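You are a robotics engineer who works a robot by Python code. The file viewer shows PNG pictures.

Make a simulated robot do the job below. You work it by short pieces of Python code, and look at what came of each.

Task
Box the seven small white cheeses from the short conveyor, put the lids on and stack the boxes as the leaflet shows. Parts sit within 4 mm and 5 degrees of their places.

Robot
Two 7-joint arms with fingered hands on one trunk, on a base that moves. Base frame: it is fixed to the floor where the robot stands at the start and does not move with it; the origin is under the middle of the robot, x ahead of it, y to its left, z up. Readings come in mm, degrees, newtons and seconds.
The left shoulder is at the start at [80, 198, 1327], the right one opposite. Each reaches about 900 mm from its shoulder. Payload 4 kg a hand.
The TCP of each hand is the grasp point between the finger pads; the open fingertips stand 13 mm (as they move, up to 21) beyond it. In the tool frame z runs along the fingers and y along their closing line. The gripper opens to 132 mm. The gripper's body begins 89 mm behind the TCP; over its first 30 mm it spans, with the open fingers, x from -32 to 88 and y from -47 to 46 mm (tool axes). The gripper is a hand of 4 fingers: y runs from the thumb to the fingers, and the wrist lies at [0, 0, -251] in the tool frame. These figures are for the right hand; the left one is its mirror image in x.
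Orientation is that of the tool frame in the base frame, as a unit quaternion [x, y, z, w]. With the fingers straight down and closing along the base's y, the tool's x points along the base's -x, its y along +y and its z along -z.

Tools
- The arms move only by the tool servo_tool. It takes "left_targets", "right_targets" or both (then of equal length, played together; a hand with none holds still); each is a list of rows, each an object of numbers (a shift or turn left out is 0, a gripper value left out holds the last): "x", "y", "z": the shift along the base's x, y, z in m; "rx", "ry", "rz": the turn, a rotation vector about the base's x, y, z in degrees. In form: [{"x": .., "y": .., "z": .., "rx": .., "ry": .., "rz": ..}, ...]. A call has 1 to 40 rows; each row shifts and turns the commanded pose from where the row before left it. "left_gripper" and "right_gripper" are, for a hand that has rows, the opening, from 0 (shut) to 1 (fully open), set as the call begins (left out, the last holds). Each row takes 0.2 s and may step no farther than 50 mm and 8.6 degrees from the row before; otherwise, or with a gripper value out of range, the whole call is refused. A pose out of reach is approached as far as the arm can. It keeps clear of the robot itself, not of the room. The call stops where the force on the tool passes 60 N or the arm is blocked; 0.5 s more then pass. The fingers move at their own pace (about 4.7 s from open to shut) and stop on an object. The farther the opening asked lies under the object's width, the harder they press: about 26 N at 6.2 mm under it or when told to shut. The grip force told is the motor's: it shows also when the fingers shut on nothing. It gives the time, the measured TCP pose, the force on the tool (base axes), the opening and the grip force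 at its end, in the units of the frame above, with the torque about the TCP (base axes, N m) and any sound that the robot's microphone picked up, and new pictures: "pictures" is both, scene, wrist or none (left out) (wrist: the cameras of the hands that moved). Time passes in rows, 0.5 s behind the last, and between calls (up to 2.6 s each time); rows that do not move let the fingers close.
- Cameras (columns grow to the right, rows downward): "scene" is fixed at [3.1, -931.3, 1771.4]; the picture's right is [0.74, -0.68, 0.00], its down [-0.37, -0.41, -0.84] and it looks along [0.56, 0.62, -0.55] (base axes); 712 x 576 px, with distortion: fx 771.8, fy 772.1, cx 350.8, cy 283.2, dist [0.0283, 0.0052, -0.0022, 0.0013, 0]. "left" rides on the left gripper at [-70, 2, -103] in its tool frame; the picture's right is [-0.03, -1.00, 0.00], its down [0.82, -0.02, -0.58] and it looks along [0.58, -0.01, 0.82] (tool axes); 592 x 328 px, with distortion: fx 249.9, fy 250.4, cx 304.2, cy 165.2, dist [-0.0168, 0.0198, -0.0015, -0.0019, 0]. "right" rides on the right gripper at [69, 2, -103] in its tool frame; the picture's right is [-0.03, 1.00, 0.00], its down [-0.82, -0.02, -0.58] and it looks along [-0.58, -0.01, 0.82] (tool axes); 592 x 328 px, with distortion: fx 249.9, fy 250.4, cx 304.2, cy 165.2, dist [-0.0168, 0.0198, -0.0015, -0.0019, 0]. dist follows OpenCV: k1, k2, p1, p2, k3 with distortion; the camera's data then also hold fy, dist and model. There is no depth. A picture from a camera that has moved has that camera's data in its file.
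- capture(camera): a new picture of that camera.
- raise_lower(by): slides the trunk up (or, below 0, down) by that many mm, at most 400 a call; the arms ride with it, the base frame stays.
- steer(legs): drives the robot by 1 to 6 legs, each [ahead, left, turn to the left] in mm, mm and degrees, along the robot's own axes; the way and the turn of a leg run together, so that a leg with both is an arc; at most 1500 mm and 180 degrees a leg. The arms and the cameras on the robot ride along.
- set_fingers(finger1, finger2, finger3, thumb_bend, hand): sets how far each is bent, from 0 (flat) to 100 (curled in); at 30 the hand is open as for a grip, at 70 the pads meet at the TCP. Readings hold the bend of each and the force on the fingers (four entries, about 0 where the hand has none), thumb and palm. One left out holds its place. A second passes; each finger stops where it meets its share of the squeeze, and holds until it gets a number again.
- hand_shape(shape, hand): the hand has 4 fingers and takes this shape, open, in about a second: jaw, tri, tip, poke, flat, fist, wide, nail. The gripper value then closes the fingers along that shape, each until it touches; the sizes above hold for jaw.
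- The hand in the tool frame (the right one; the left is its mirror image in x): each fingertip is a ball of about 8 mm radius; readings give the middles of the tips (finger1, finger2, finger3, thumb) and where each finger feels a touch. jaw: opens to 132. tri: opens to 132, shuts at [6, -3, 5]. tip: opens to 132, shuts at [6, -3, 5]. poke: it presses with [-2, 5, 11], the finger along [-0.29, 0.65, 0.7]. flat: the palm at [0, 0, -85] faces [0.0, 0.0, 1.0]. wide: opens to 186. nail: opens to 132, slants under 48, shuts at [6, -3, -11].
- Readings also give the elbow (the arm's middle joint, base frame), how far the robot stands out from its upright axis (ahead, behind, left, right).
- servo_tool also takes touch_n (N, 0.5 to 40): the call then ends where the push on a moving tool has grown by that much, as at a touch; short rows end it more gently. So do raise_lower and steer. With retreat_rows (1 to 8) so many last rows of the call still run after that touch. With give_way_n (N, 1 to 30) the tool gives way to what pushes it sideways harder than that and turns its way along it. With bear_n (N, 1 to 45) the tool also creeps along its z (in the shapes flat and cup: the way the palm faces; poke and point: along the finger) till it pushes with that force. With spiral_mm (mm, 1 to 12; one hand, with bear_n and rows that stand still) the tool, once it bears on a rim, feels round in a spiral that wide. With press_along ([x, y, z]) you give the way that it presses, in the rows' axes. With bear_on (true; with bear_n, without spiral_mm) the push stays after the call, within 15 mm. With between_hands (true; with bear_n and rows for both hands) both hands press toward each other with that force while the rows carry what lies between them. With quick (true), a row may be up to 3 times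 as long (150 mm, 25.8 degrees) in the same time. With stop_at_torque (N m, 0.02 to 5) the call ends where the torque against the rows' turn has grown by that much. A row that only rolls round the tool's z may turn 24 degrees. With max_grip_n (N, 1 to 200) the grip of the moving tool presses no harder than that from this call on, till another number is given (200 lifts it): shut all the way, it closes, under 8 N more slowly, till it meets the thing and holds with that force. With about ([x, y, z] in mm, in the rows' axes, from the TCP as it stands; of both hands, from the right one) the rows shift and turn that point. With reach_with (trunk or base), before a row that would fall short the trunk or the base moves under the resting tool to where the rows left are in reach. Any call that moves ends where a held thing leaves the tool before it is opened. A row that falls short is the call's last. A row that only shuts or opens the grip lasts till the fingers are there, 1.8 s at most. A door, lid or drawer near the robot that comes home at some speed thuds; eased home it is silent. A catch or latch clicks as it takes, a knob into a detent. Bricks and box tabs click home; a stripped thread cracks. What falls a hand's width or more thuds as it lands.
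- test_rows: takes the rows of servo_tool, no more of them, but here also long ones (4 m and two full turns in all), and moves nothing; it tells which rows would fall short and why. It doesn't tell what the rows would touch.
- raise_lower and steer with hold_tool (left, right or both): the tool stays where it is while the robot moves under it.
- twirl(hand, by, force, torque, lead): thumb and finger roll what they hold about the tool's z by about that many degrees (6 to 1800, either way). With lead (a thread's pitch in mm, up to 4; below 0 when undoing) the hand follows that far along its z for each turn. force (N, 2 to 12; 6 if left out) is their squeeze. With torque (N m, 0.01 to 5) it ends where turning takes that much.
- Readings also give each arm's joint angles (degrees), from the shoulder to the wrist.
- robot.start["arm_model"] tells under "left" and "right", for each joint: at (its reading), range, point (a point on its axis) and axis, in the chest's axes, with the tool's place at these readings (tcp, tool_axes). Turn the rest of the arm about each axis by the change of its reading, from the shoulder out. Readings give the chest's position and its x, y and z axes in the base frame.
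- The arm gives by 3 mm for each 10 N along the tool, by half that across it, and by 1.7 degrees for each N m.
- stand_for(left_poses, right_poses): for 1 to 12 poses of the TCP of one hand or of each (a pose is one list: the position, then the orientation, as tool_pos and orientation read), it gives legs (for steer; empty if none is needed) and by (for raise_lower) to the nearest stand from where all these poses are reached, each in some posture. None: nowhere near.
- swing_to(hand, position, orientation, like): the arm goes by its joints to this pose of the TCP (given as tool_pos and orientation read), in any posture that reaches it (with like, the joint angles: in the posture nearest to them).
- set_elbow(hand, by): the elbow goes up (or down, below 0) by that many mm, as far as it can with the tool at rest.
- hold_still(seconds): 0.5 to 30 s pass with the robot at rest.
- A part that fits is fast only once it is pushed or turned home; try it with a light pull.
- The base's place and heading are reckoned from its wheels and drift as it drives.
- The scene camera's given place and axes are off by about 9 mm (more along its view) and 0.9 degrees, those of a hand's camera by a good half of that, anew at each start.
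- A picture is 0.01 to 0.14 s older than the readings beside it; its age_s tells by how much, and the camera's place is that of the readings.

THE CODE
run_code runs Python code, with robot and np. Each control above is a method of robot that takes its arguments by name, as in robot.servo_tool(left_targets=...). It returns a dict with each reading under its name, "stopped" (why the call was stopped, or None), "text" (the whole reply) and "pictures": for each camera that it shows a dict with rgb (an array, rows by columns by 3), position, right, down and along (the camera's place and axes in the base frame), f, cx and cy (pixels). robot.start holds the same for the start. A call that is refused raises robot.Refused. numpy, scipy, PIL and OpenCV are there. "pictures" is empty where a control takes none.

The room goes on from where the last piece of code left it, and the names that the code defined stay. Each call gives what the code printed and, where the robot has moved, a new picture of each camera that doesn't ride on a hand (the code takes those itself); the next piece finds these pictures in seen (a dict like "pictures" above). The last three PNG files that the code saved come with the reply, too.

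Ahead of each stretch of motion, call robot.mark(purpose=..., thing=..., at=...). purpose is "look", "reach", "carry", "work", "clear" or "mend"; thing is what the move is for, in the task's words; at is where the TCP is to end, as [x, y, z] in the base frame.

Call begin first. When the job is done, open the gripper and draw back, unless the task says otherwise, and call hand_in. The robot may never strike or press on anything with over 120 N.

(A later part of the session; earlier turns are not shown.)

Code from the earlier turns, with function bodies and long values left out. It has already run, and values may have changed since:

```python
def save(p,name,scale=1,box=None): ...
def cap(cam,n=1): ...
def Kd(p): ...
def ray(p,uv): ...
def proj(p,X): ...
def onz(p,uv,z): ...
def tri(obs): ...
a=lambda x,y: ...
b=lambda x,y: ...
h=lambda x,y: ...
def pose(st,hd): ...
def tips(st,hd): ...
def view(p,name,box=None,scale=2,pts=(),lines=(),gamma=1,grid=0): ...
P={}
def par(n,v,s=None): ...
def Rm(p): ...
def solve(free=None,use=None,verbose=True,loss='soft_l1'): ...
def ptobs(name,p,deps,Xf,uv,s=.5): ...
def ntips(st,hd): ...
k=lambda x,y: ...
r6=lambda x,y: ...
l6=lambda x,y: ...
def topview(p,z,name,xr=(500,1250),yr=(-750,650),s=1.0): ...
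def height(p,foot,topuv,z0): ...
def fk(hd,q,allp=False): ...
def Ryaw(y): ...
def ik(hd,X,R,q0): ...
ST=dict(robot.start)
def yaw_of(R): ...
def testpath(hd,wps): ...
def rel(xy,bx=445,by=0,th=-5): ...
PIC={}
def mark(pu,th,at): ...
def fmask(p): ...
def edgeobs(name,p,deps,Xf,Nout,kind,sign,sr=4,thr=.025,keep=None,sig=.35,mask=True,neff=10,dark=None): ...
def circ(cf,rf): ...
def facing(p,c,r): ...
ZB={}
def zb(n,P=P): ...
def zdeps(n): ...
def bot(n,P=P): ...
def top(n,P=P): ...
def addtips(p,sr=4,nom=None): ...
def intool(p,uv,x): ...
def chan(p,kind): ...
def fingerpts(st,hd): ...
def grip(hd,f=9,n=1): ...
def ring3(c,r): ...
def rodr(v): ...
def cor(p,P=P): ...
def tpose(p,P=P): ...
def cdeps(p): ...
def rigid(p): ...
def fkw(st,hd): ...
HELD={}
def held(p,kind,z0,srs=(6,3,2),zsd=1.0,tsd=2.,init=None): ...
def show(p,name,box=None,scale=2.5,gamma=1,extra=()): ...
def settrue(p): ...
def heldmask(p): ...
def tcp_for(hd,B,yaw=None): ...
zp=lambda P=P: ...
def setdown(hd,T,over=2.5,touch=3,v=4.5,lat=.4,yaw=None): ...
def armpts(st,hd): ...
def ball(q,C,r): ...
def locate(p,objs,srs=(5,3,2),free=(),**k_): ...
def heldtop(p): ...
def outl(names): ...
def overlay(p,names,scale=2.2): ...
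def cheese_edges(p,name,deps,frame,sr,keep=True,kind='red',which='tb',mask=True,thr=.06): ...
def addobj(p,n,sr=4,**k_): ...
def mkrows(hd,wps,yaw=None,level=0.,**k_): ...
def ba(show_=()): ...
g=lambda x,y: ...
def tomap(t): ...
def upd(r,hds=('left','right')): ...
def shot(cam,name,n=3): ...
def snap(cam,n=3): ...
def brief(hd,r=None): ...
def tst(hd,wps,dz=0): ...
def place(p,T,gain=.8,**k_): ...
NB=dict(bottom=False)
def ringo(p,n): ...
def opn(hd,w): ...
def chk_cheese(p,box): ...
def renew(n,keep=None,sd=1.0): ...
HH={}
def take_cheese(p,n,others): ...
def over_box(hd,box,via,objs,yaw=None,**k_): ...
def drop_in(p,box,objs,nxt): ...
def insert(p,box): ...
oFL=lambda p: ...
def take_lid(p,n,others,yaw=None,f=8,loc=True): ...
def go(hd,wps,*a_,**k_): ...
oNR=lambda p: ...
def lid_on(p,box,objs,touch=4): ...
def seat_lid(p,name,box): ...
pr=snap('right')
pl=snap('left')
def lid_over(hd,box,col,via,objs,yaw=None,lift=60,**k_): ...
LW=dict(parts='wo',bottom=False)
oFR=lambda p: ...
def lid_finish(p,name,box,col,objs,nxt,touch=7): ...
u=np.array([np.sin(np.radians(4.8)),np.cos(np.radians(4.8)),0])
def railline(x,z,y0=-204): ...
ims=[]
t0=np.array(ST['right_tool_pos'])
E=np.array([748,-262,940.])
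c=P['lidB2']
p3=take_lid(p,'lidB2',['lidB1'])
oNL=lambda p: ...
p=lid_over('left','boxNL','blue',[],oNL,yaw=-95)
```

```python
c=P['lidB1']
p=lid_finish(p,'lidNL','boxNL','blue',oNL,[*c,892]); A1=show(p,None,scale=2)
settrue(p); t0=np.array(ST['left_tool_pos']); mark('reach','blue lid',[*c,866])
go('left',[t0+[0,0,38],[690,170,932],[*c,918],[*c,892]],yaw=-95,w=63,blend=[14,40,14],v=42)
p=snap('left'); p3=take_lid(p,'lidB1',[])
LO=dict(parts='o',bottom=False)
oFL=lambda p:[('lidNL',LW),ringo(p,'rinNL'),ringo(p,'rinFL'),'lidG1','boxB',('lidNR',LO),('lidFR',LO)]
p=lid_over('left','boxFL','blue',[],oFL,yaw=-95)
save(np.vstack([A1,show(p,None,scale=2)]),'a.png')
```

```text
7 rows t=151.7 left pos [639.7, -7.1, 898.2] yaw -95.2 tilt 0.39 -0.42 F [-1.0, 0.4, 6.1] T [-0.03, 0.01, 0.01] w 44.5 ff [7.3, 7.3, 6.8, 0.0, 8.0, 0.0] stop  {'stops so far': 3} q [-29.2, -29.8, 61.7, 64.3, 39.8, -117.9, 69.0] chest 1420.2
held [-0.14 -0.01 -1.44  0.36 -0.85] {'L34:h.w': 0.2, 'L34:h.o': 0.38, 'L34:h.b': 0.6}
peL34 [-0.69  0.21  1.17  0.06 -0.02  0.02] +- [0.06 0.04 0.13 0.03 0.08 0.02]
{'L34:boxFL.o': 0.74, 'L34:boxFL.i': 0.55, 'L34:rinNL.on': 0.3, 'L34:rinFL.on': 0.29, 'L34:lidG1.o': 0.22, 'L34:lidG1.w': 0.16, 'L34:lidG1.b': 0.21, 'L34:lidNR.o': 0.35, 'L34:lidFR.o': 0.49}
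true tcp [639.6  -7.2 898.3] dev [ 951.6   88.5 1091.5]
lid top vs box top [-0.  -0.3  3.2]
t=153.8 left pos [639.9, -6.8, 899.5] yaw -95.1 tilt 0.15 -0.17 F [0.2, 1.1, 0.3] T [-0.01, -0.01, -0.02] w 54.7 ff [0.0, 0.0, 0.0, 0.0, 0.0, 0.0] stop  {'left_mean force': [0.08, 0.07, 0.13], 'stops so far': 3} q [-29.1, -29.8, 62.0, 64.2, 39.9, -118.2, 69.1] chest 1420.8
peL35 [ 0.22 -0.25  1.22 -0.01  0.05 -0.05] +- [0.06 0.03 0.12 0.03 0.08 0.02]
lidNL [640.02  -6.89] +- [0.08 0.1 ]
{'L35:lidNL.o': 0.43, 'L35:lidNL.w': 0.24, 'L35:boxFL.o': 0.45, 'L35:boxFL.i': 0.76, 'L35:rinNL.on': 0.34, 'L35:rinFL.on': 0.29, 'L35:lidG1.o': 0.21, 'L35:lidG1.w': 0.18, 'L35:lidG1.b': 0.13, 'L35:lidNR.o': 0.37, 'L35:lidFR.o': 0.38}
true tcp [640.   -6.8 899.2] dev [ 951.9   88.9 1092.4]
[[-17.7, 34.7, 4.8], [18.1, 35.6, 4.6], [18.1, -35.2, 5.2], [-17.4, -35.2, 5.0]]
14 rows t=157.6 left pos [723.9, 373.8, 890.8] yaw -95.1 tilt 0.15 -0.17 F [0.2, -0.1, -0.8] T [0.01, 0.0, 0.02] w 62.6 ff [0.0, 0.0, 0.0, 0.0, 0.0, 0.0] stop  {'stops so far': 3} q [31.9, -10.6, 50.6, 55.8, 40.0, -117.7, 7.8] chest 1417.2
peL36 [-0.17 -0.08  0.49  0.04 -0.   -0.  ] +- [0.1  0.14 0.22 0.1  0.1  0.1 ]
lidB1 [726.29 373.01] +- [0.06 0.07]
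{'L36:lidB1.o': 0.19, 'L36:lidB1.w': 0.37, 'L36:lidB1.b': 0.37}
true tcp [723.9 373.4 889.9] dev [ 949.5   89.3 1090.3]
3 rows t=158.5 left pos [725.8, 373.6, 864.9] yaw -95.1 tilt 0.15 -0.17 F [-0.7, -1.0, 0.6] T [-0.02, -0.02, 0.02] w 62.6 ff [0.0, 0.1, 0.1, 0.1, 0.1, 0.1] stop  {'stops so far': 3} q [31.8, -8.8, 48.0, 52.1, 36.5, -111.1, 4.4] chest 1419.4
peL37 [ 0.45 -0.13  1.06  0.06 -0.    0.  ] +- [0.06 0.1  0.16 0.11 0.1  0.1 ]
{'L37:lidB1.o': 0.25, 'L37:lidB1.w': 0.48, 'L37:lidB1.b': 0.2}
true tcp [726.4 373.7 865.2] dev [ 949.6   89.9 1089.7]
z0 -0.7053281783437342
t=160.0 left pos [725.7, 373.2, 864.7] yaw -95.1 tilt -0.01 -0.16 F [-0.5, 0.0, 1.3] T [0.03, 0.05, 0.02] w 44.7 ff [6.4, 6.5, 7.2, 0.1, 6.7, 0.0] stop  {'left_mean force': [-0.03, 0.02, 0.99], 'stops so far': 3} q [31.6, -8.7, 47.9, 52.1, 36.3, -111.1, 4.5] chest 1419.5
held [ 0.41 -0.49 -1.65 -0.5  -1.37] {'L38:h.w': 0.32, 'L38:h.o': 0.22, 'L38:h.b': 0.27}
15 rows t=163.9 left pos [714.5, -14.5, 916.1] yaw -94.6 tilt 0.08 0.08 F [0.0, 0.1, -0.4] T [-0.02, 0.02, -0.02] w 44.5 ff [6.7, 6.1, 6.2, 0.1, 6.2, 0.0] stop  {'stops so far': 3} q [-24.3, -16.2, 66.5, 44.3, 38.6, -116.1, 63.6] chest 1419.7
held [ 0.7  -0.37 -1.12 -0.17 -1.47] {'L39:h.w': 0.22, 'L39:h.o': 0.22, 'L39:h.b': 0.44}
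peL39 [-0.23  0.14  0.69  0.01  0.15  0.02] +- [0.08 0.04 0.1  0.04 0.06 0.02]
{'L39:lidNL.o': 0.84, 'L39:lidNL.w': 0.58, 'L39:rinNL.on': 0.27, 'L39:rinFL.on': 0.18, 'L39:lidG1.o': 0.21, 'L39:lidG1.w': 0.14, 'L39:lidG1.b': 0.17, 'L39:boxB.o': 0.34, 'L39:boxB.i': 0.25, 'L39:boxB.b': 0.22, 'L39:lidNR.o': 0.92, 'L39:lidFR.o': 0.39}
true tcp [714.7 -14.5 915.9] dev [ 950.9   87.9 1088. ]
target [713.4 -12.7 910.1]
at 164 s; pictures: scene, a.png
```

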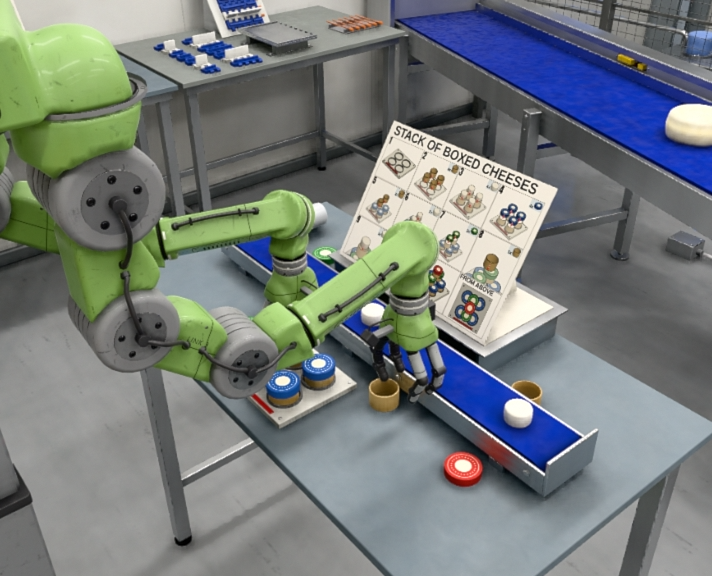

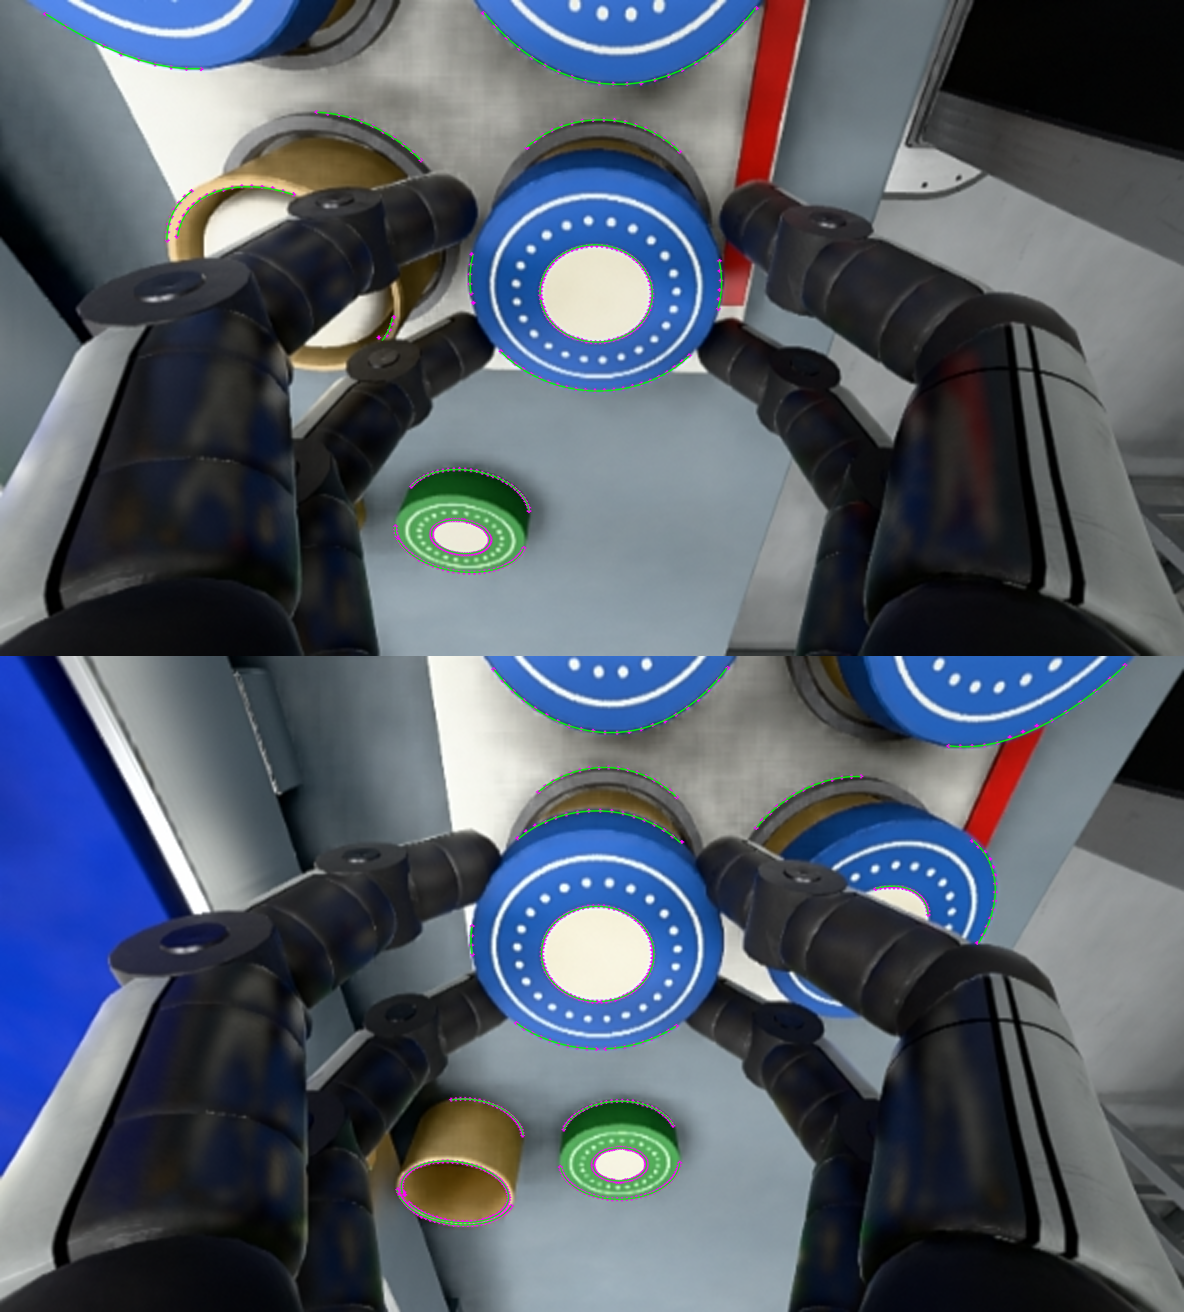

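```python
c=P['boxB']
p=lid_finish(p,'lidFL','boxFL','blue',oFL,[*c,935]); A1=show(p,None,scale=2)
settrue(p); t0=np.array(ST['left_tool_pos']); mark('reach','box',[*c,880])
go('left',[t0+[0,0,40],[c[0]-8,c[1]-12,942],[c[0]-1,c[1],930]],yaw=-185,blend=[14,8],v=36,yspan=(.13,.93))
pl=snap('left'); locate(pl,['boxB','lidG1'],free=['boxB'])
s=snap('scene'); view(s,'b.png',(220,310,360,430),6)
save(np.vstack([A1,show(pl,None,scale=2)]),'a.png')
```

```text
1 rows t=164.4 left pos [713.9, -12.0, 912.0] yaw -94.6 tilt 0.08 0.08 F [-0.5, -0.6, -0.6] T [0.02, -0.01, 0.0] w 44.5 ff [6.7, 6.2, 6.1, 0.1, 6.2, 0.1] stop  {'stops so far': 3} q [-24.0, -16.5, 66.3, 44.6, 38.4, -115.7, 63.1] chest 1419.7
peL40 [-0.47 -0.4   1.32  0.01  0.11 -0.06] +- [0.07 0.04 0.1  0.04 0.06 0.02]
{'L40:lidNL.o': 0.72, 'L40:lidNL.w': 0.44, 'L40:rinNL.on': 0.28, 'L40:rinFL.on': 0.21, 'L40:lidG1.o': 0.21, 'L40:lidG1.w': 0.14, 'L40:lidG1.b': 0.19, 'L40:boxB.o': 0.33, 'L40:boxB.i': 0.31, 'L40:boxB.b': 0.23, 'L40:lidNR.o': 1.11, 'L40:lidFR.o': 0.32}
true tcp [713.9 -11.9 913. ] dev [ 951.4   88.7 1088. ]
left over [-0.5 -0.8 -2.9]
6 rows t=166.4 left pos [714.0, -12.1, 898.8] yaw -94.6 tilt 0.08 0.08 F [0.5, 1.1, 2.7] T [0.01, 0.01, 0.0] w 44.5 ff [6.9, 6.6, 7.0, 0.1, 6.4, 0.0] stop stopped in row 6 (left hand): the force on the tool changed by as much as was asked; the commanded pose now li {'stops so far': 3} q [-24.1, -15.4, 63.9, 43.9, 36.9, -112.8, 61.7] chest 1419.6
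held [ 0.72 -0.36 -1.3  -0.02 -1.07] {'L41:h.w': 0.21, 'L41:h.o': 0.3, 'L41:h.b': 0.51}
peL41 [-0.1  -0.7   0.95  0.03  0.14 -0.01] +- [0.06 0.03 0.09 0.04 0.05 0.02]
{'L41:lidNL.o': 1.05, 'L41:lidNL.w': 0.66, 'L41:rinNL.on': 0.25, 'L41:rinFL.on': 0.29, 'L41:lidG1.o': 0.22, 'L41:lidG1.w': 0.15, 'L41:lidG1.b': 0.22, 'L41:boxB.o': 0.32, 'L41:boxB.i': 0.27, 'L41:boxB.b': 0.24, 'L41:lidNR.o': 1.18, 'L41:lidFR.o': 0.41}
true tcp [714.3 -12.9 898.4] dev [ 952.1   88.4 1092.3]
lid top vs box top [0.9 0.2 3.2]
t=167.5 left pos [714.9, -12.7, 898.3] yaw -94.6 tilt 0.08 0.08 F [-0.3, 0.0, -0.9] T [-0.03, 0.0, 0.0] w 54.8 ff [0.0, 0.0, 0.0, 0.0, 0.1, 0.0] stop  {'left_mean force': [-0.1, 0.13, 1.29], 'stops so far': 3} q [-24.1, -15.4, 63.8, 43.9, 36.8, -112.7, 61.6] chest 1419.7
peL42 [ 0.18 -0.52  0.26  0.08  0.11 -0.12] +- [0.06 0.04 0.1  0.04 0.06 0.02]
lidFL [713.89 -12.07] +- [0.09 0.09]
{'L42:lidFL.o': 0.41, 'L42:lidFL.w': 0.29, 'L42:lidNL.o': 1.66, 'L42:rinNL.on': 0.4, 'L42:rinFL.on': 0.4, 'L42:lidG1.o': 0.33, 'L42:lidG1.w': 0.18, 'L42:lidG1.b': 0.25, 'L42:boxB.o': 0.36, 'L42:boxB.i': 0.29, 'L42:boxB.b': 0.27, 'L42:lidNR.o': 1.11, 'L42:lidFR.o': 0.53}
true tcp [714.3 -12.7 897.5] dev [ 952.2   88.6 1091.4]
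[[-18.3, 34.8, 4.5], [18.4, 35.5, 5.0], [18.6, -34.7, 5.3], [-18.7, -35.1, 5.2]]
14 rows t=170.8 left pos [787.5, 129.0, 931.7] yaw -184.9 tilt -0.34 0.01 F [1.0, -0.3, -0.2] T [0.02, 0.0, 0.05] w 54.9 ff [0.0, 0.0, 0.1, 0.1, 0.1, 0.1] stop  {'stops so far': 3} q [-2.6, -6.1, 53.8, 52.1, 43.6, -124.4, -43.7] chest 1419.7
peL43 [-0.43 -0.43  0.76 -0.02  0.    0.06] +- [0.13 0.12 0.26 0.1  0.1  0.09]
boxB [788.98 128.07] +- [0.03 0.03]
{'L43:boxB.o': 0.69, 'L43:boxB.i': 0.33, 'L43:boxB.b': 0.43, 'L43:lidG1.o': 0.64}
true tcp [787.7 128.8 931.4] dev [ 951.9   89.3 1092.8]
at 171 s; pictures: scene, b.png, a.png
```

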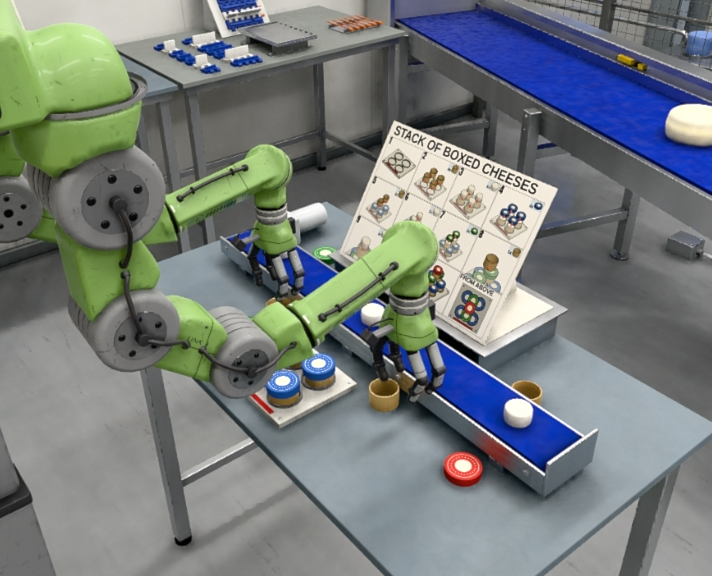

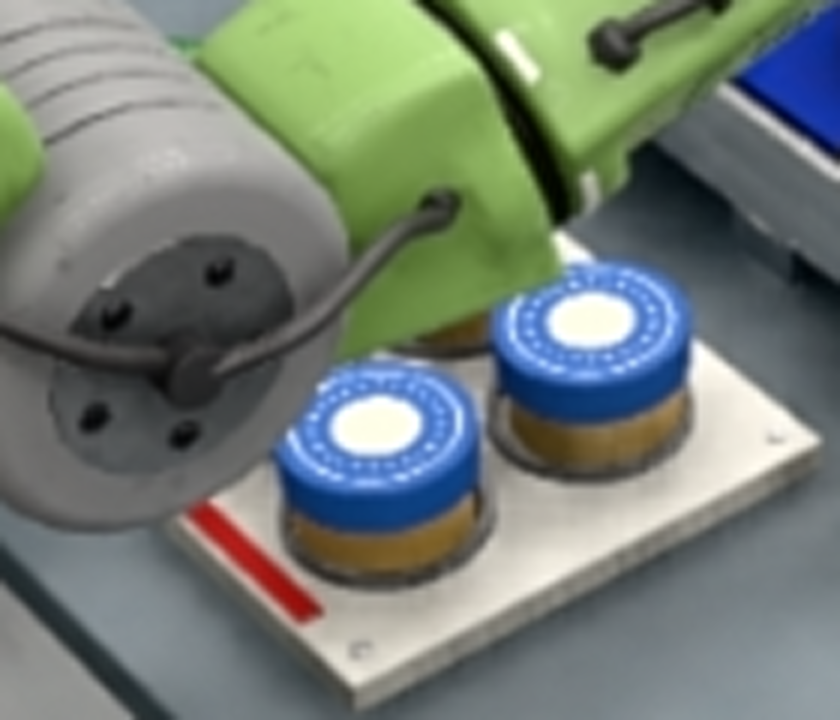

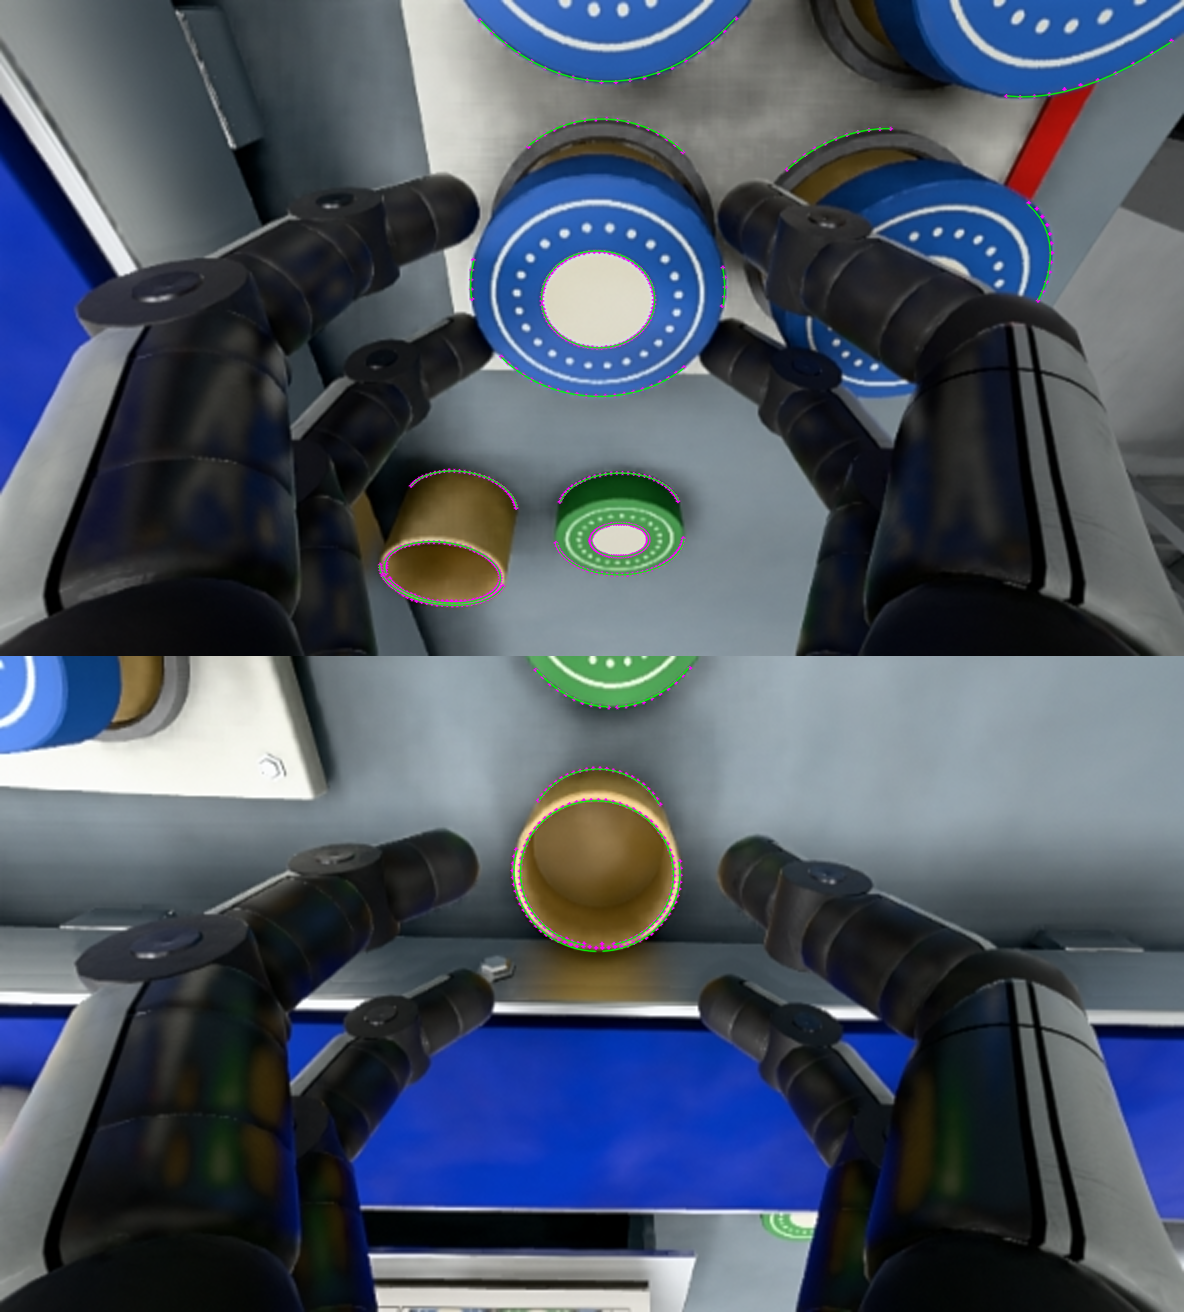

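```python
NM=(P['rinNL']+P['rinNR'])/2; FM=(P['rinFL']+P['rinFR'])/2; C0=(NM+FM)/2; print(NM,FM,C0)
z2=lambda P=P:zp(P)+P['hb'][0]+P['tl'][0]
z3=lambda P=P:z2(P)+P['hb'][0]+P['tl'][0]
def take_box(p,n,others,off=(0,0),via=(),yaw=None,w=None):
    hd=p['cam']; settrue(p); G=np.array([*(P[n]+off),P['zt'][0]+28.5])
    mark('reach','box',G); go(hd,[*via,G],yaw=yaw,w=w,v=20,v1=4,blend=14)
    p=snap(hd); locate(p,[n]+others); z0=tpose(p)[0][2]-top(n)[2]; print('z0',z0); assert -8<z0<-1.5,z0
    assert np.linalg.norm(ST[hd+'_force'])<3.5
    grip(hd,8)
    p3=snap(hd); HH[hd]=held(p3,'box',z0).copy(); settrue(p); assert min(np.array(ST[hd+'_finger forces'])[[0,1,2,4]])>1
    return p3
p3=take_box(pl,'boxB',[],off=(-1.8,.15))
t0=np.array(ST['left_tool_pos']); T=tcp_for('left',[*FM,z2()],-185)
mark('carry','box',T)
go('left',[t0+[-4,0,72],T+[8,20,30],T+[0,0,9]],yaw=-185,blend=[28,20],v=34,level=.6)
L4=['lidNL','lidNR','lidFL','lidFR']
p=snap('left'); held(p,'box',HH['left'][2],init=HH['left']); heldmask(p)
locate(p,[(n,LW) for n in L4]+[ringo(p,'rinFL'),ringo(p,'rinFR')],srs=(6,3,2))
print(tcp_for('left',[*FM,z2()]))
save(np.vstack([show(p3,None,scale=2),show(p,None,scale=2)]),'a.png')
```

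```text
[636.2 -43.3] [709.8 -49.5] [673.  -46.4]
4 rows t=172.0 left pos [786.1, 128.2, 877.9] yaw -184.8 tilt -0.34 0.01 F [-0.3, -0.3, 0.9] T [0.01, 0.0, 0.02] w 54.9 ff [0.1, 0.0, 0.0, 0.0, 0.0, 0.0] stop  {'stops so far': 3} q [-2.9, -3.3, 45.6, 50.5, 37.5, -113.7, -49.4] chest 1419.7
peL44 [-0.06 -0.38  1.45  0.    0.03 -0.  ] +- [0.09 0.06 0.17 0.09 0.09 0.1 ]
{'L44:boxB.o': 1.01, 'L44:boxB.i': 0.21, 'L44:boxB.b': 0.28}
true tcp [786.5 127.1 878.6] dev [ 951.3   88.3 1091.7]
z0 -5.991177919278016
t=173.6 left pos [787.2, 128.5, 879.1] yaw -184.8 tilt -0.23 0.01 F [-0.2, -0.1, 0.7] T [0.03, -0.01, 0.0] w 37.6 ff [6.4, 7.0, 6.5, 0.0, 6.8, 0.0] stop  {'left_mean force': [-0.26, -0.13, 0.11], 'stops so far': 3} q [-2.8, -3.3, 45.5, 50.6, 37.4, -113.5, -49.5] chest 1419.7
held [ 0.17 -1.06 -7.08 -0.04  0.22] {'L45:h.i': 0.24, 'L45:h.o': 0.61, 'L45:h.b': 0.22}
10 rows t=176.0 left pos [708.0, -49.3, 935.3] yaw -185.4 tilt -0.11 0.12 F [0.0, 0.4, -0.3] T [0.0, 0.02, 0.01] w 36.1 ff [4.5, 7.9, 4.8, 0.0, 7.9, 0.0] stop  {'stops so far': 3} q [-28.8, -10.7, 59.0, 51.7, 43.5, -124.5, -17.9] chest 1418.7
held [ 0.34 -1.17 -7.05 -0.72 -0.15] {'L46:h.i': 0.23, 'L46:h.o': 0.29, 'L46:h.b': 0.5}
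peL46 [-0.96 -0.1   1.18 -0.05  0.1  -0.16] +- [0.09 0.12 0.2  0.1  0.08 0.05]
{'L46:lidNL.o': 0.42, 'L46:lidNR.o': 0.91, 'L46:lidFL.o': 0.49, 'L46:lidFR.o': 1.03, 'L46:rinFL.on': 0.51, 'L46:rinFR.on': 0.31}
true tcp [707.5 -49.1 934.6] dev [ 949.3   89.6 1091.4]
[709.5 -50.2 925.8]
at 176 s; pictures: scene, a.png
```

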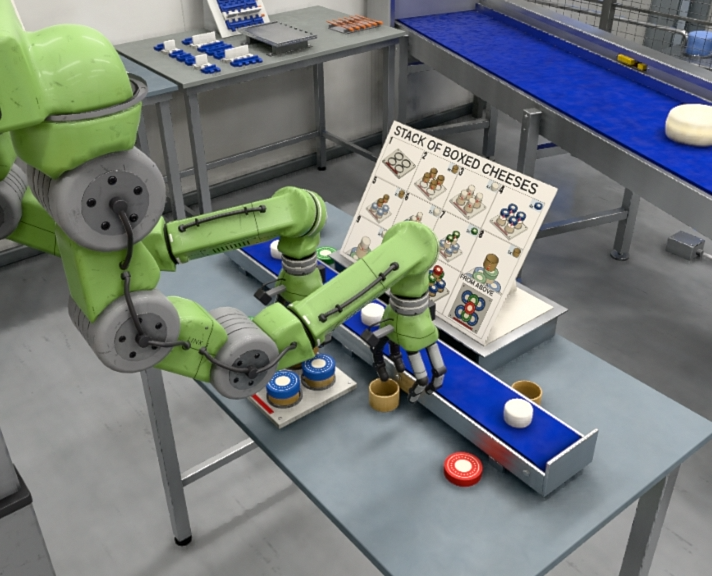

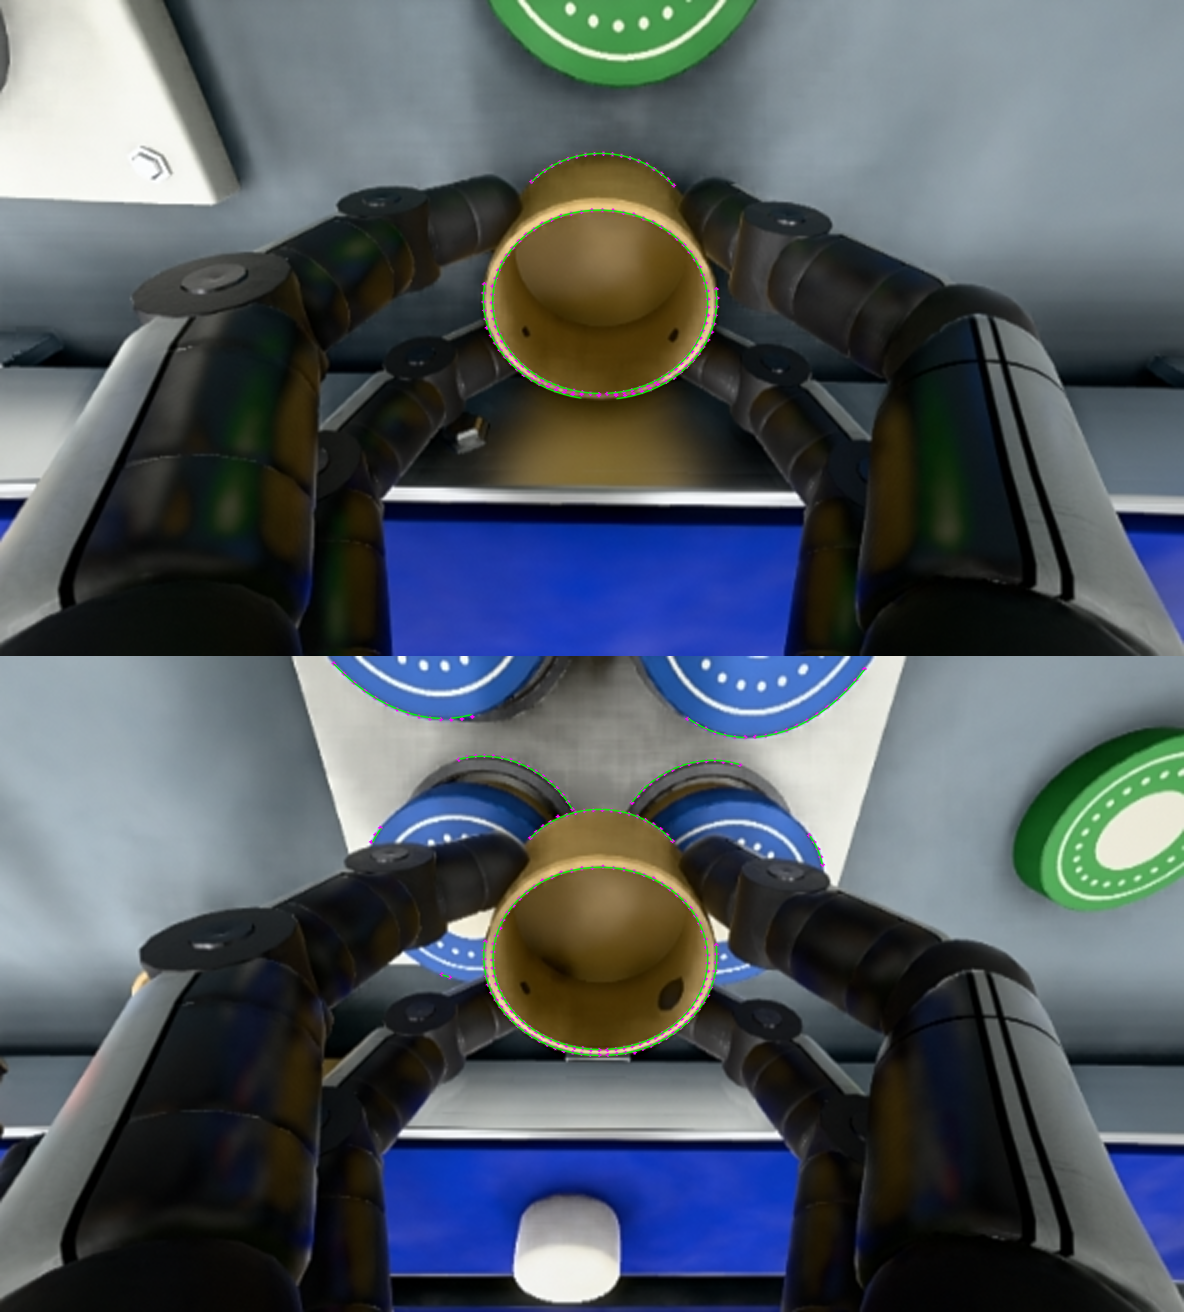

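```python
oFM=lambda p:[(n,LW) for n in L4]+[ringo(p,'rinFL'),ringo(p,'rinFR'),'lidG1','che4']
for n in L4: renew(n,sd=.5)
locate(p,oFM(p),srs=(3,2),free=L4)
place(p,tcp_for('left',[*FM,z2()]),gain=.7)
p=snap('left'); held(p,'box',HH['left'][2],init=HH['left']); heldmask(p); locate(p,oFM(p)); print(heldtop(p),FM,z2()+P['hb'])
show(p,'a.png',scale=2)
```

```text
peL46 [-1.06 -0.37  1.21  0.19  0.03 -0.03] +- [0.08 0.12 0.19 0.06 0.08 0.03]
lidNL [639.86  -7.23] +- [0.09 0.18]
lidNR [631.15 -80.94] +- [0.1  0.18]
lidFL [713.94 -11.96] +- [0.35 0.23]
lidFR [707.46 -88.08] +- [0.17 0.21]
{'L46:lidNL.o': 0.24, 'L46:lidNR.o': 0.36, 'L46:lidFL.o': 0.32, 'L46:lidFR.o': 0.18, 'L46:rinFL.on': 0.38, 'L46:rinFR.on': 0.24, 'L46:lidG1.o': 0.47, 'L46:lidG1.w': 0.27, 'L46:lidG1.b': 0.41, 'L46:che4.t': 0.2, 'L46:che4.b': 0.44}
true tcp [707.4 -49.4 934.6] dev [ 949.2   89.3 1091.5]
cmd shift [ 1.5 -0.6 -8.8]
4 rows t=177.5 left pos [712.4, -50.5, 928.1] yaw -185.4 tilt -0.11 0.01 F [-0.2, -0.1, 1.5] T [0.01, 0.05, 0.03] w 36.4 ff [7.5, 8.6, 8.5, 0.0, 8.3, 0.0] stop stopped in row 4 (left hand): the force on the tool changed by as much as was asked; the commanded pose now li {'stops so far': 3} q [-28.6, -9.0, 57.1, 50.7, 42.4, -122.6, -19.2] chest 1418.7
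held [ 0.22 -0.82 -6.86 -0.19 -0.03] {'L47:h.i': 0.21, 'L47:h.o': 0.25, 'L47:h.b': 0.42}
peL47 [-0.64 -0.44  0.68  0.08  0.04 -0.08] +- [0.04 0.06 0.11 0.04 0.05 0.02]
{'L47:lidNL.o': 0.45, 'L47:lidNR.o': 0.54, 'L47:lidFL.o': 1.35, 'L47:lidFR.o': 0.55, 'L47:rinFL.on': 0.4, 'L47:rinFR.on': 0.29, 'L47:lidG1.o': 0.68, 'L47:lidG1.w': 0.45, 'L47:lidG1.b': 0.42, 'L47:che4.t': 0.29, 'L47:che4.b': 0.74}
true tcp [711.9 -51.3 927.1] dev [ 952.3   88.  1095.2]
[712.2 -50.5 933.9] [709.8 -49.5] [932.9]
at 178 s; pictures: scene, a.png
```

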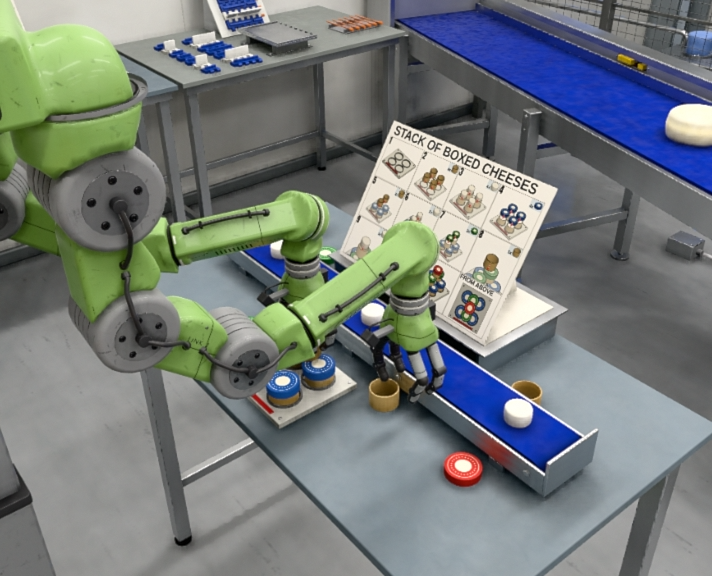

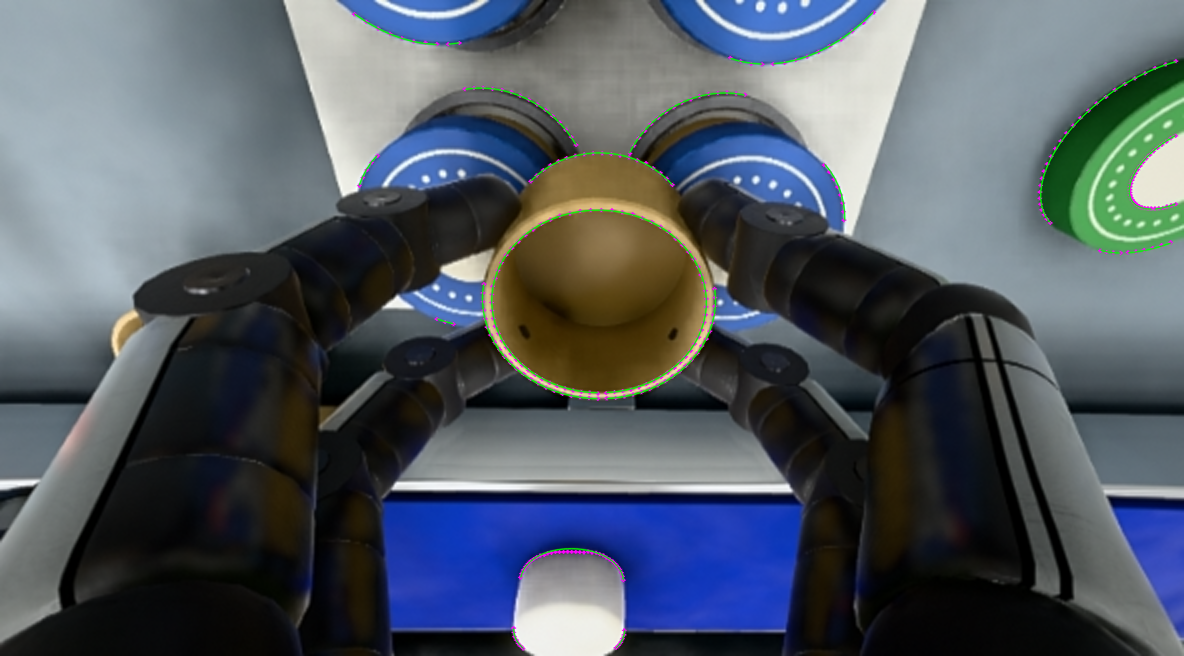

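```python
def nudge(p,d,objs,kind='box'):
    hd=p['cam']; settrue(p); t0=np.array(ST[hd+'_tool_pos']); go(hd,[t0+d],v=1.2,v0=1.2,v1=1.2)
    p=snap(hd); held(p,kind,HH[hd][2],init=HH[hd]); heldmask(p); locate(p,objs(p)); print('top',heldtop(p)); return p
p=nudge(p,[-2.0,.85,.2],oFM)
print(FM)
```

```text
2 rows t=178.3 left pos [709.1, -51.2, 926.8] yaw -185.4 tilt -0.11 0.01 F [1.4, 0.0, 1.5] T [-0.01, 0.04, 0.04] w 35.7 ff [7.7, 8.6, 8.8, 0.0, 8.2, 0.1] stop  {'stops so far': 3} q [-28.8, -9.9, 57.5, 51.2, 42.5, -122.7, -18.9] chest 1418.7
held [ 0.24 -0.74 -6.77 -0.12  0.17] {'L48:h.i': 0.22, 'L48:h.o': 0.32, 'L48:h.b': 0.49}
peL48 [-0.66 -0.16  0.64  0.11  0.04 -0.03] +- [0.04 0.06 0.13 0.04 0.05 0.02]
{'L48:lidNL.o': 0.24, 'L48:lidNR.o': 0.41, 'L48:lidFL.o': 0.45, 'L48:lidFR.o': 1.17, 'L48:rinFL.on': 0.44, 'L48:rinFR.on': 0.21, 'L48:lidG1.o': 0.58, 'L48:lidG1.w': 0.36, 'L48:lidG1.b': 0.43, 'L48:che4.t': 0.36, 'L48:che4.b': 0.77}
true tcp [708.6 -50.8 926.9] dev [ 951.    87.7 1094.8]
top [708.9 -50.1 933.7]
[709.8 -49.5]
at 178 s; pictures: scene
```

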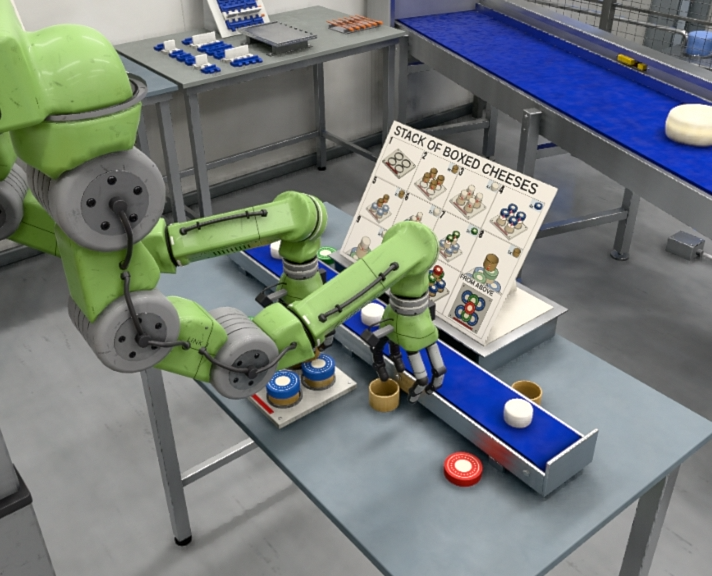

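```python
def let_box(p,name,zf,objs,nxt):
    hd=p['cam']; par(name,heldtop(p)[:2],1.); ZB[name]=(['zt','hp','hb','tl'],zf)
    mark('clear','box',nxt); opn(hd,51)
    p=snap(hd); locate(p,[(name,NB)]+objs(p),free=[name]); return p
p=let_box(p,'boxFM',z2,oFM,[*P['che1'],970])
H_=HELD['left']; held(p,'box',-6.8); print(heldtop(p)); HELD['left']=H_
show(p,'a.png',scale=2)
```

```text
t=179.5 left pos [708.3, -50.3, 926.2] yaw -185.4 tilt -0.11 0.01 F [-0.4, 0.5, -0.3] T [0.0, 0.01, 0.0] w 50.6 ff [0.0, 0.0, 0.0, 0.0, 0.0, 0.0] stop  {'left_mean force': [0.17, 0.11, 0.89], 'stops so far': 3} q [-28.8, -9.9, 57.4, 51.2, 42.5, -122.6, -19.0] chest 1418.7
peL49 [-0.36 -0.76  0.95  0.11  0.1  -0.04] +- [0.04 0.07 0.11 0.04 0.06 0.02]
boxFM [708.99 -49.98] +- [0.1 0.1]
{'L49:boxFM.o': 0.34, 'L49:boxFM.i': 0.53, 'L49:lidNL.o': 0.37, 'L49:lidNR.o': 0.48, 'L49:lidFL.w': 1.41, 'L49:lidFR.o': 1.76, 'L49:lidFR.w': 1.34, 'L49:rinFL.on': 0.49, 'L49:rinFR.on': 0.32, 'L49:lidG1.o': 0.6, 'L49:lidG1.w': 0.28, 'L49:lidG1.b': 0.52, 'L49:che4.t': 0.76, 'L49:che4.b': 0.79}
true tcp [708.4 -50.7 926.2] dev [ 950.8   87.7 1094.1]
held [ 0.02 -0.84 -7.44 -0.15  0.03] {'L49:h.i': 0.22, 'L49:h.o': 0.3, 'L49:h.b': 0.56}
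[708.5 -49.9 933.6]
at 180 s; pictures: scene, a.png
```

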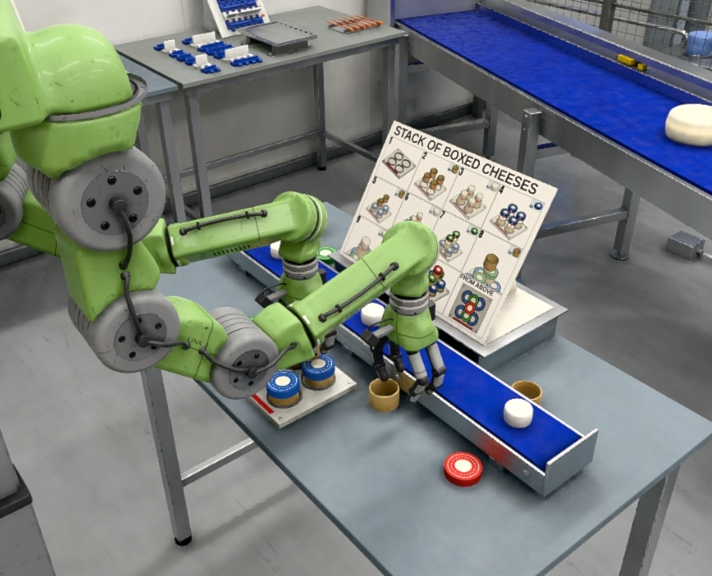

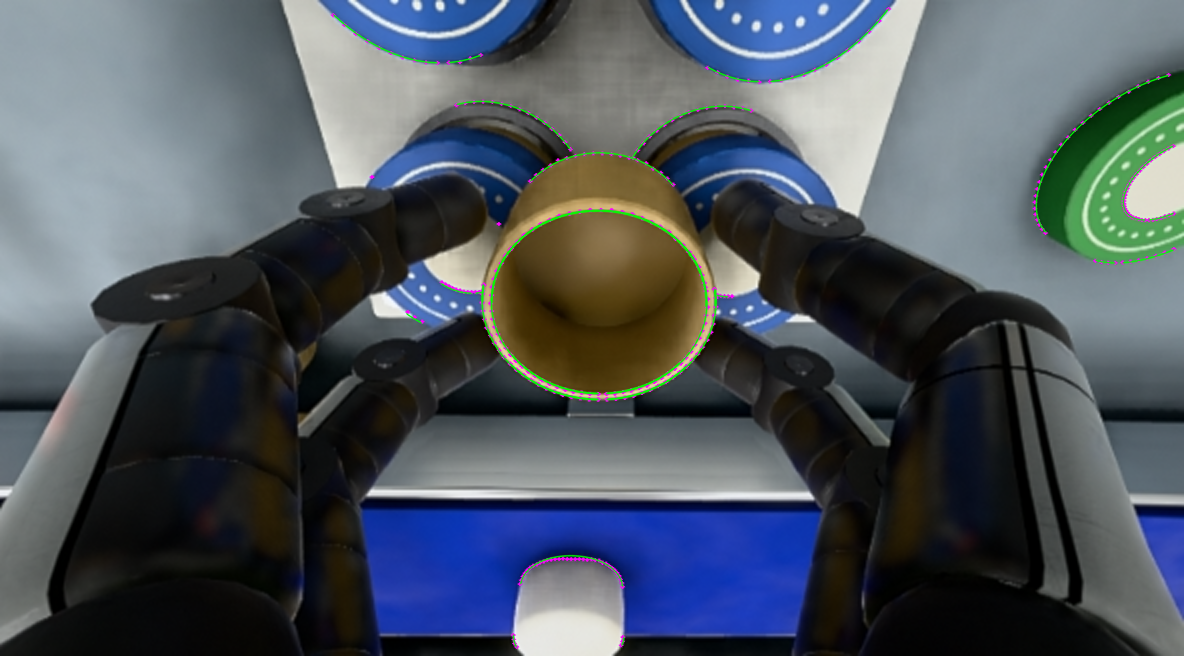

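```python
for n in ('lidFL','lidFR'): renew(n,p['name'],1.5)
solve([p['pe'],'lidFL','lidFR','boxFM'])
settrue(p); t0=np.array(ST['left_tool_pos']); c=P['che1']
go('left',[t0+[0,0,45],[*c,970]],yaw=-185,blend=20)
pl=snap('left')
pr=snap('right'); locate(pr,['boxD','lidR','che7',('lidFR',LW)],free=['boxD']); c=P['boxD']
p3=take_box(pr,'boxD',[],off=(-1,0),via=[[c[0]-1.5,c[1],925]],yaw=-5,w=60)
t0=np.array(ST['right_tool_pos']); T=tcp_for('right',[*NM,z2()],-5)
mark('carry','box',T)
go('right',[t0+[-4,0,72],[650,-120,952],T+[0,-8,26],T+[0,0,9]],yaw=-5,blend=[28,40,12],v=34)
oNM=lambda p:[('lidNL',LW),('lidNR',LW),ringo(p,'rinNL'),ringo(p,'rinNR'),('boxFM',NB),'lidG1']
p=snap('right'); held(p,'box',HH['right'][2],init=HH['right']); heldmask(p); locate(p,oNM(p),srs=(6,3,2))
print(tcp_for('right',[*NM,z2()]))
save(np.vstack([show(p3,None,scale=2),show(p,None,scale=2)]),'a.png')
```

```text
peL49 [-0.37 -0.8   0.65  0.19  0.05 -0.04] +- [0.04 0.07 0.12 0.04 0.06 0.02]
lidFL [713.65 -12.  ] +- [0.13 0.25]
lidFR [706.91 -87.55] +- [0.1  0.17]
boxFM [708.76 -49.99] +- [0.1 0.1]
12 rows t=183.0 left pos [888.7, 244.7, 970.6] yaw -184.9 tilt 0.11 -0.12 F [-0.4, 0.9, -0.3] T [-0.03, 0.01, 0.02] w 50.7 ff [0.0, 0.0, 0.1, 0.0, 0.0, 0.0] stop  {'stops so far': 3} q [11.2, 22.3, 39.9, 35.5, 41.3, -120.5, -59.8] chest 1418.8
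peR44 [-0.1   0.88  0.39 -0.13  0.04 -0.13] +- [0.14 0.21 0.19 0.1  0.1  0.04]
boxD [ 757.86 -203.49] +- [0.03 0.04]
{'R44:boxD.o': 0.92, 'R44:boxD.i': 0.18, 'R44:boxD.b': 0.28, 'R44:lidR.o': 0.32, 'R44:lidR.w': 0.17, 'R44:lidR.b': 0.23}
true tcp [ 749.7 -261.4  940.1] dev [ 951.5  -88.5 1040.4]
6 rows t=184.7 right pos [756.1, -202.3, 878.5] yaw -5.0 tilt 0.00 0.00 F [0.8, -1.0, 0.0] T [0.0, 0.03, 0.0] w 59.8 ff [0.0, 0.0, 0.0, 0.0, 0.1, 0.0] stop  {'stops so far': 3} q [-5.5, 4.4, 25.6, 68.2, 138.3, 121.3, 53.7] chest 1418.8
peR45 [ 0.49  0.51 -0.63  0.01  0.    0.  ] +- [0.11 0.07 0.17 0.1  0.09 0.1 ]
{'R45:boxD.o': 0.77, 'R45:boxD.i': 0.14, 'R45:boxD.b': 0.24}
true tcp [ 756.6 -202.1  879.5] dev [ 951.2  -87.1 1040.2]
z0 -5.133545540279442
t=186.4 right pos [756.3, -202.4, 878.6] yaw -5.0 tilt 0.00 0.00 F [0.2, 0.0, 0.6] T [-0.06, 0.0, 0.0] w 38.4 ff [6.4, 6.6, 6.7, 0.0, 6.0, 0.0] stop  {'right_mean force': [-0.19, 0.15, -0.04], 'stops so far': 3} q [-5.5, 4.4, 25.6, 68.2, 138.3, 121.3, 53.7] chest 1418.8
held [ 0.3  -0.34 -5.74  0.15  0.48] {'R46:h.i': 0.17, 'R46:h.o': 0.41, 'R46:h.b': 0.26}
10 rows t=189.4 right pos [637.1, -46.3, 937.0] yaw -5.0 tilt 0.11 -0.01 F [-0.1, -0.7, 0.3] T [0.01, 0.02, -0.02] w 36.4 ff [8.0, 4.6, 7.4, 0.0, 4.8, 0.1] stop  {'stops so far': 3} q [-32.0, -14.0, 36.1, 89.0, 122.9, 144.1, 64.8] chest 1419.3
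held [ 0.35  0.47 -5.59  0.84  1.09] {'R47:h.i': 0.19, 'R47:h.o': 0.33, 'R47:h.b': 0.58}
peR47 [-0.18  0.84  0.09  0.12  0.15  0.02] +- [0.07 0.06 0.1  0.03 0.08 0.03]
{'R47:lidNL.o': 0.66, 'R47:lidNL.w': 0.25, 'R47:lidNR.o': 0.77, 'R47:lidNR.w': 0.4, 'R47:rinNL.on': 0.69, 'R47:rinNR.on': 0.4, 'R47:boxFM.o': 0.38, 'R47:boxFM.i': 0.26, 'R47:lidG1.o': 0.33, 'R47:lidG1.w': 0.2, 'R47:lidG1.b': 0.24}
true tcp [636.6 -44.9 937.6] dev [ 951.   -89.1 1041.6]
[637.2 -43.4 927.3]
at 189 s; pictures: scene, a.png
```

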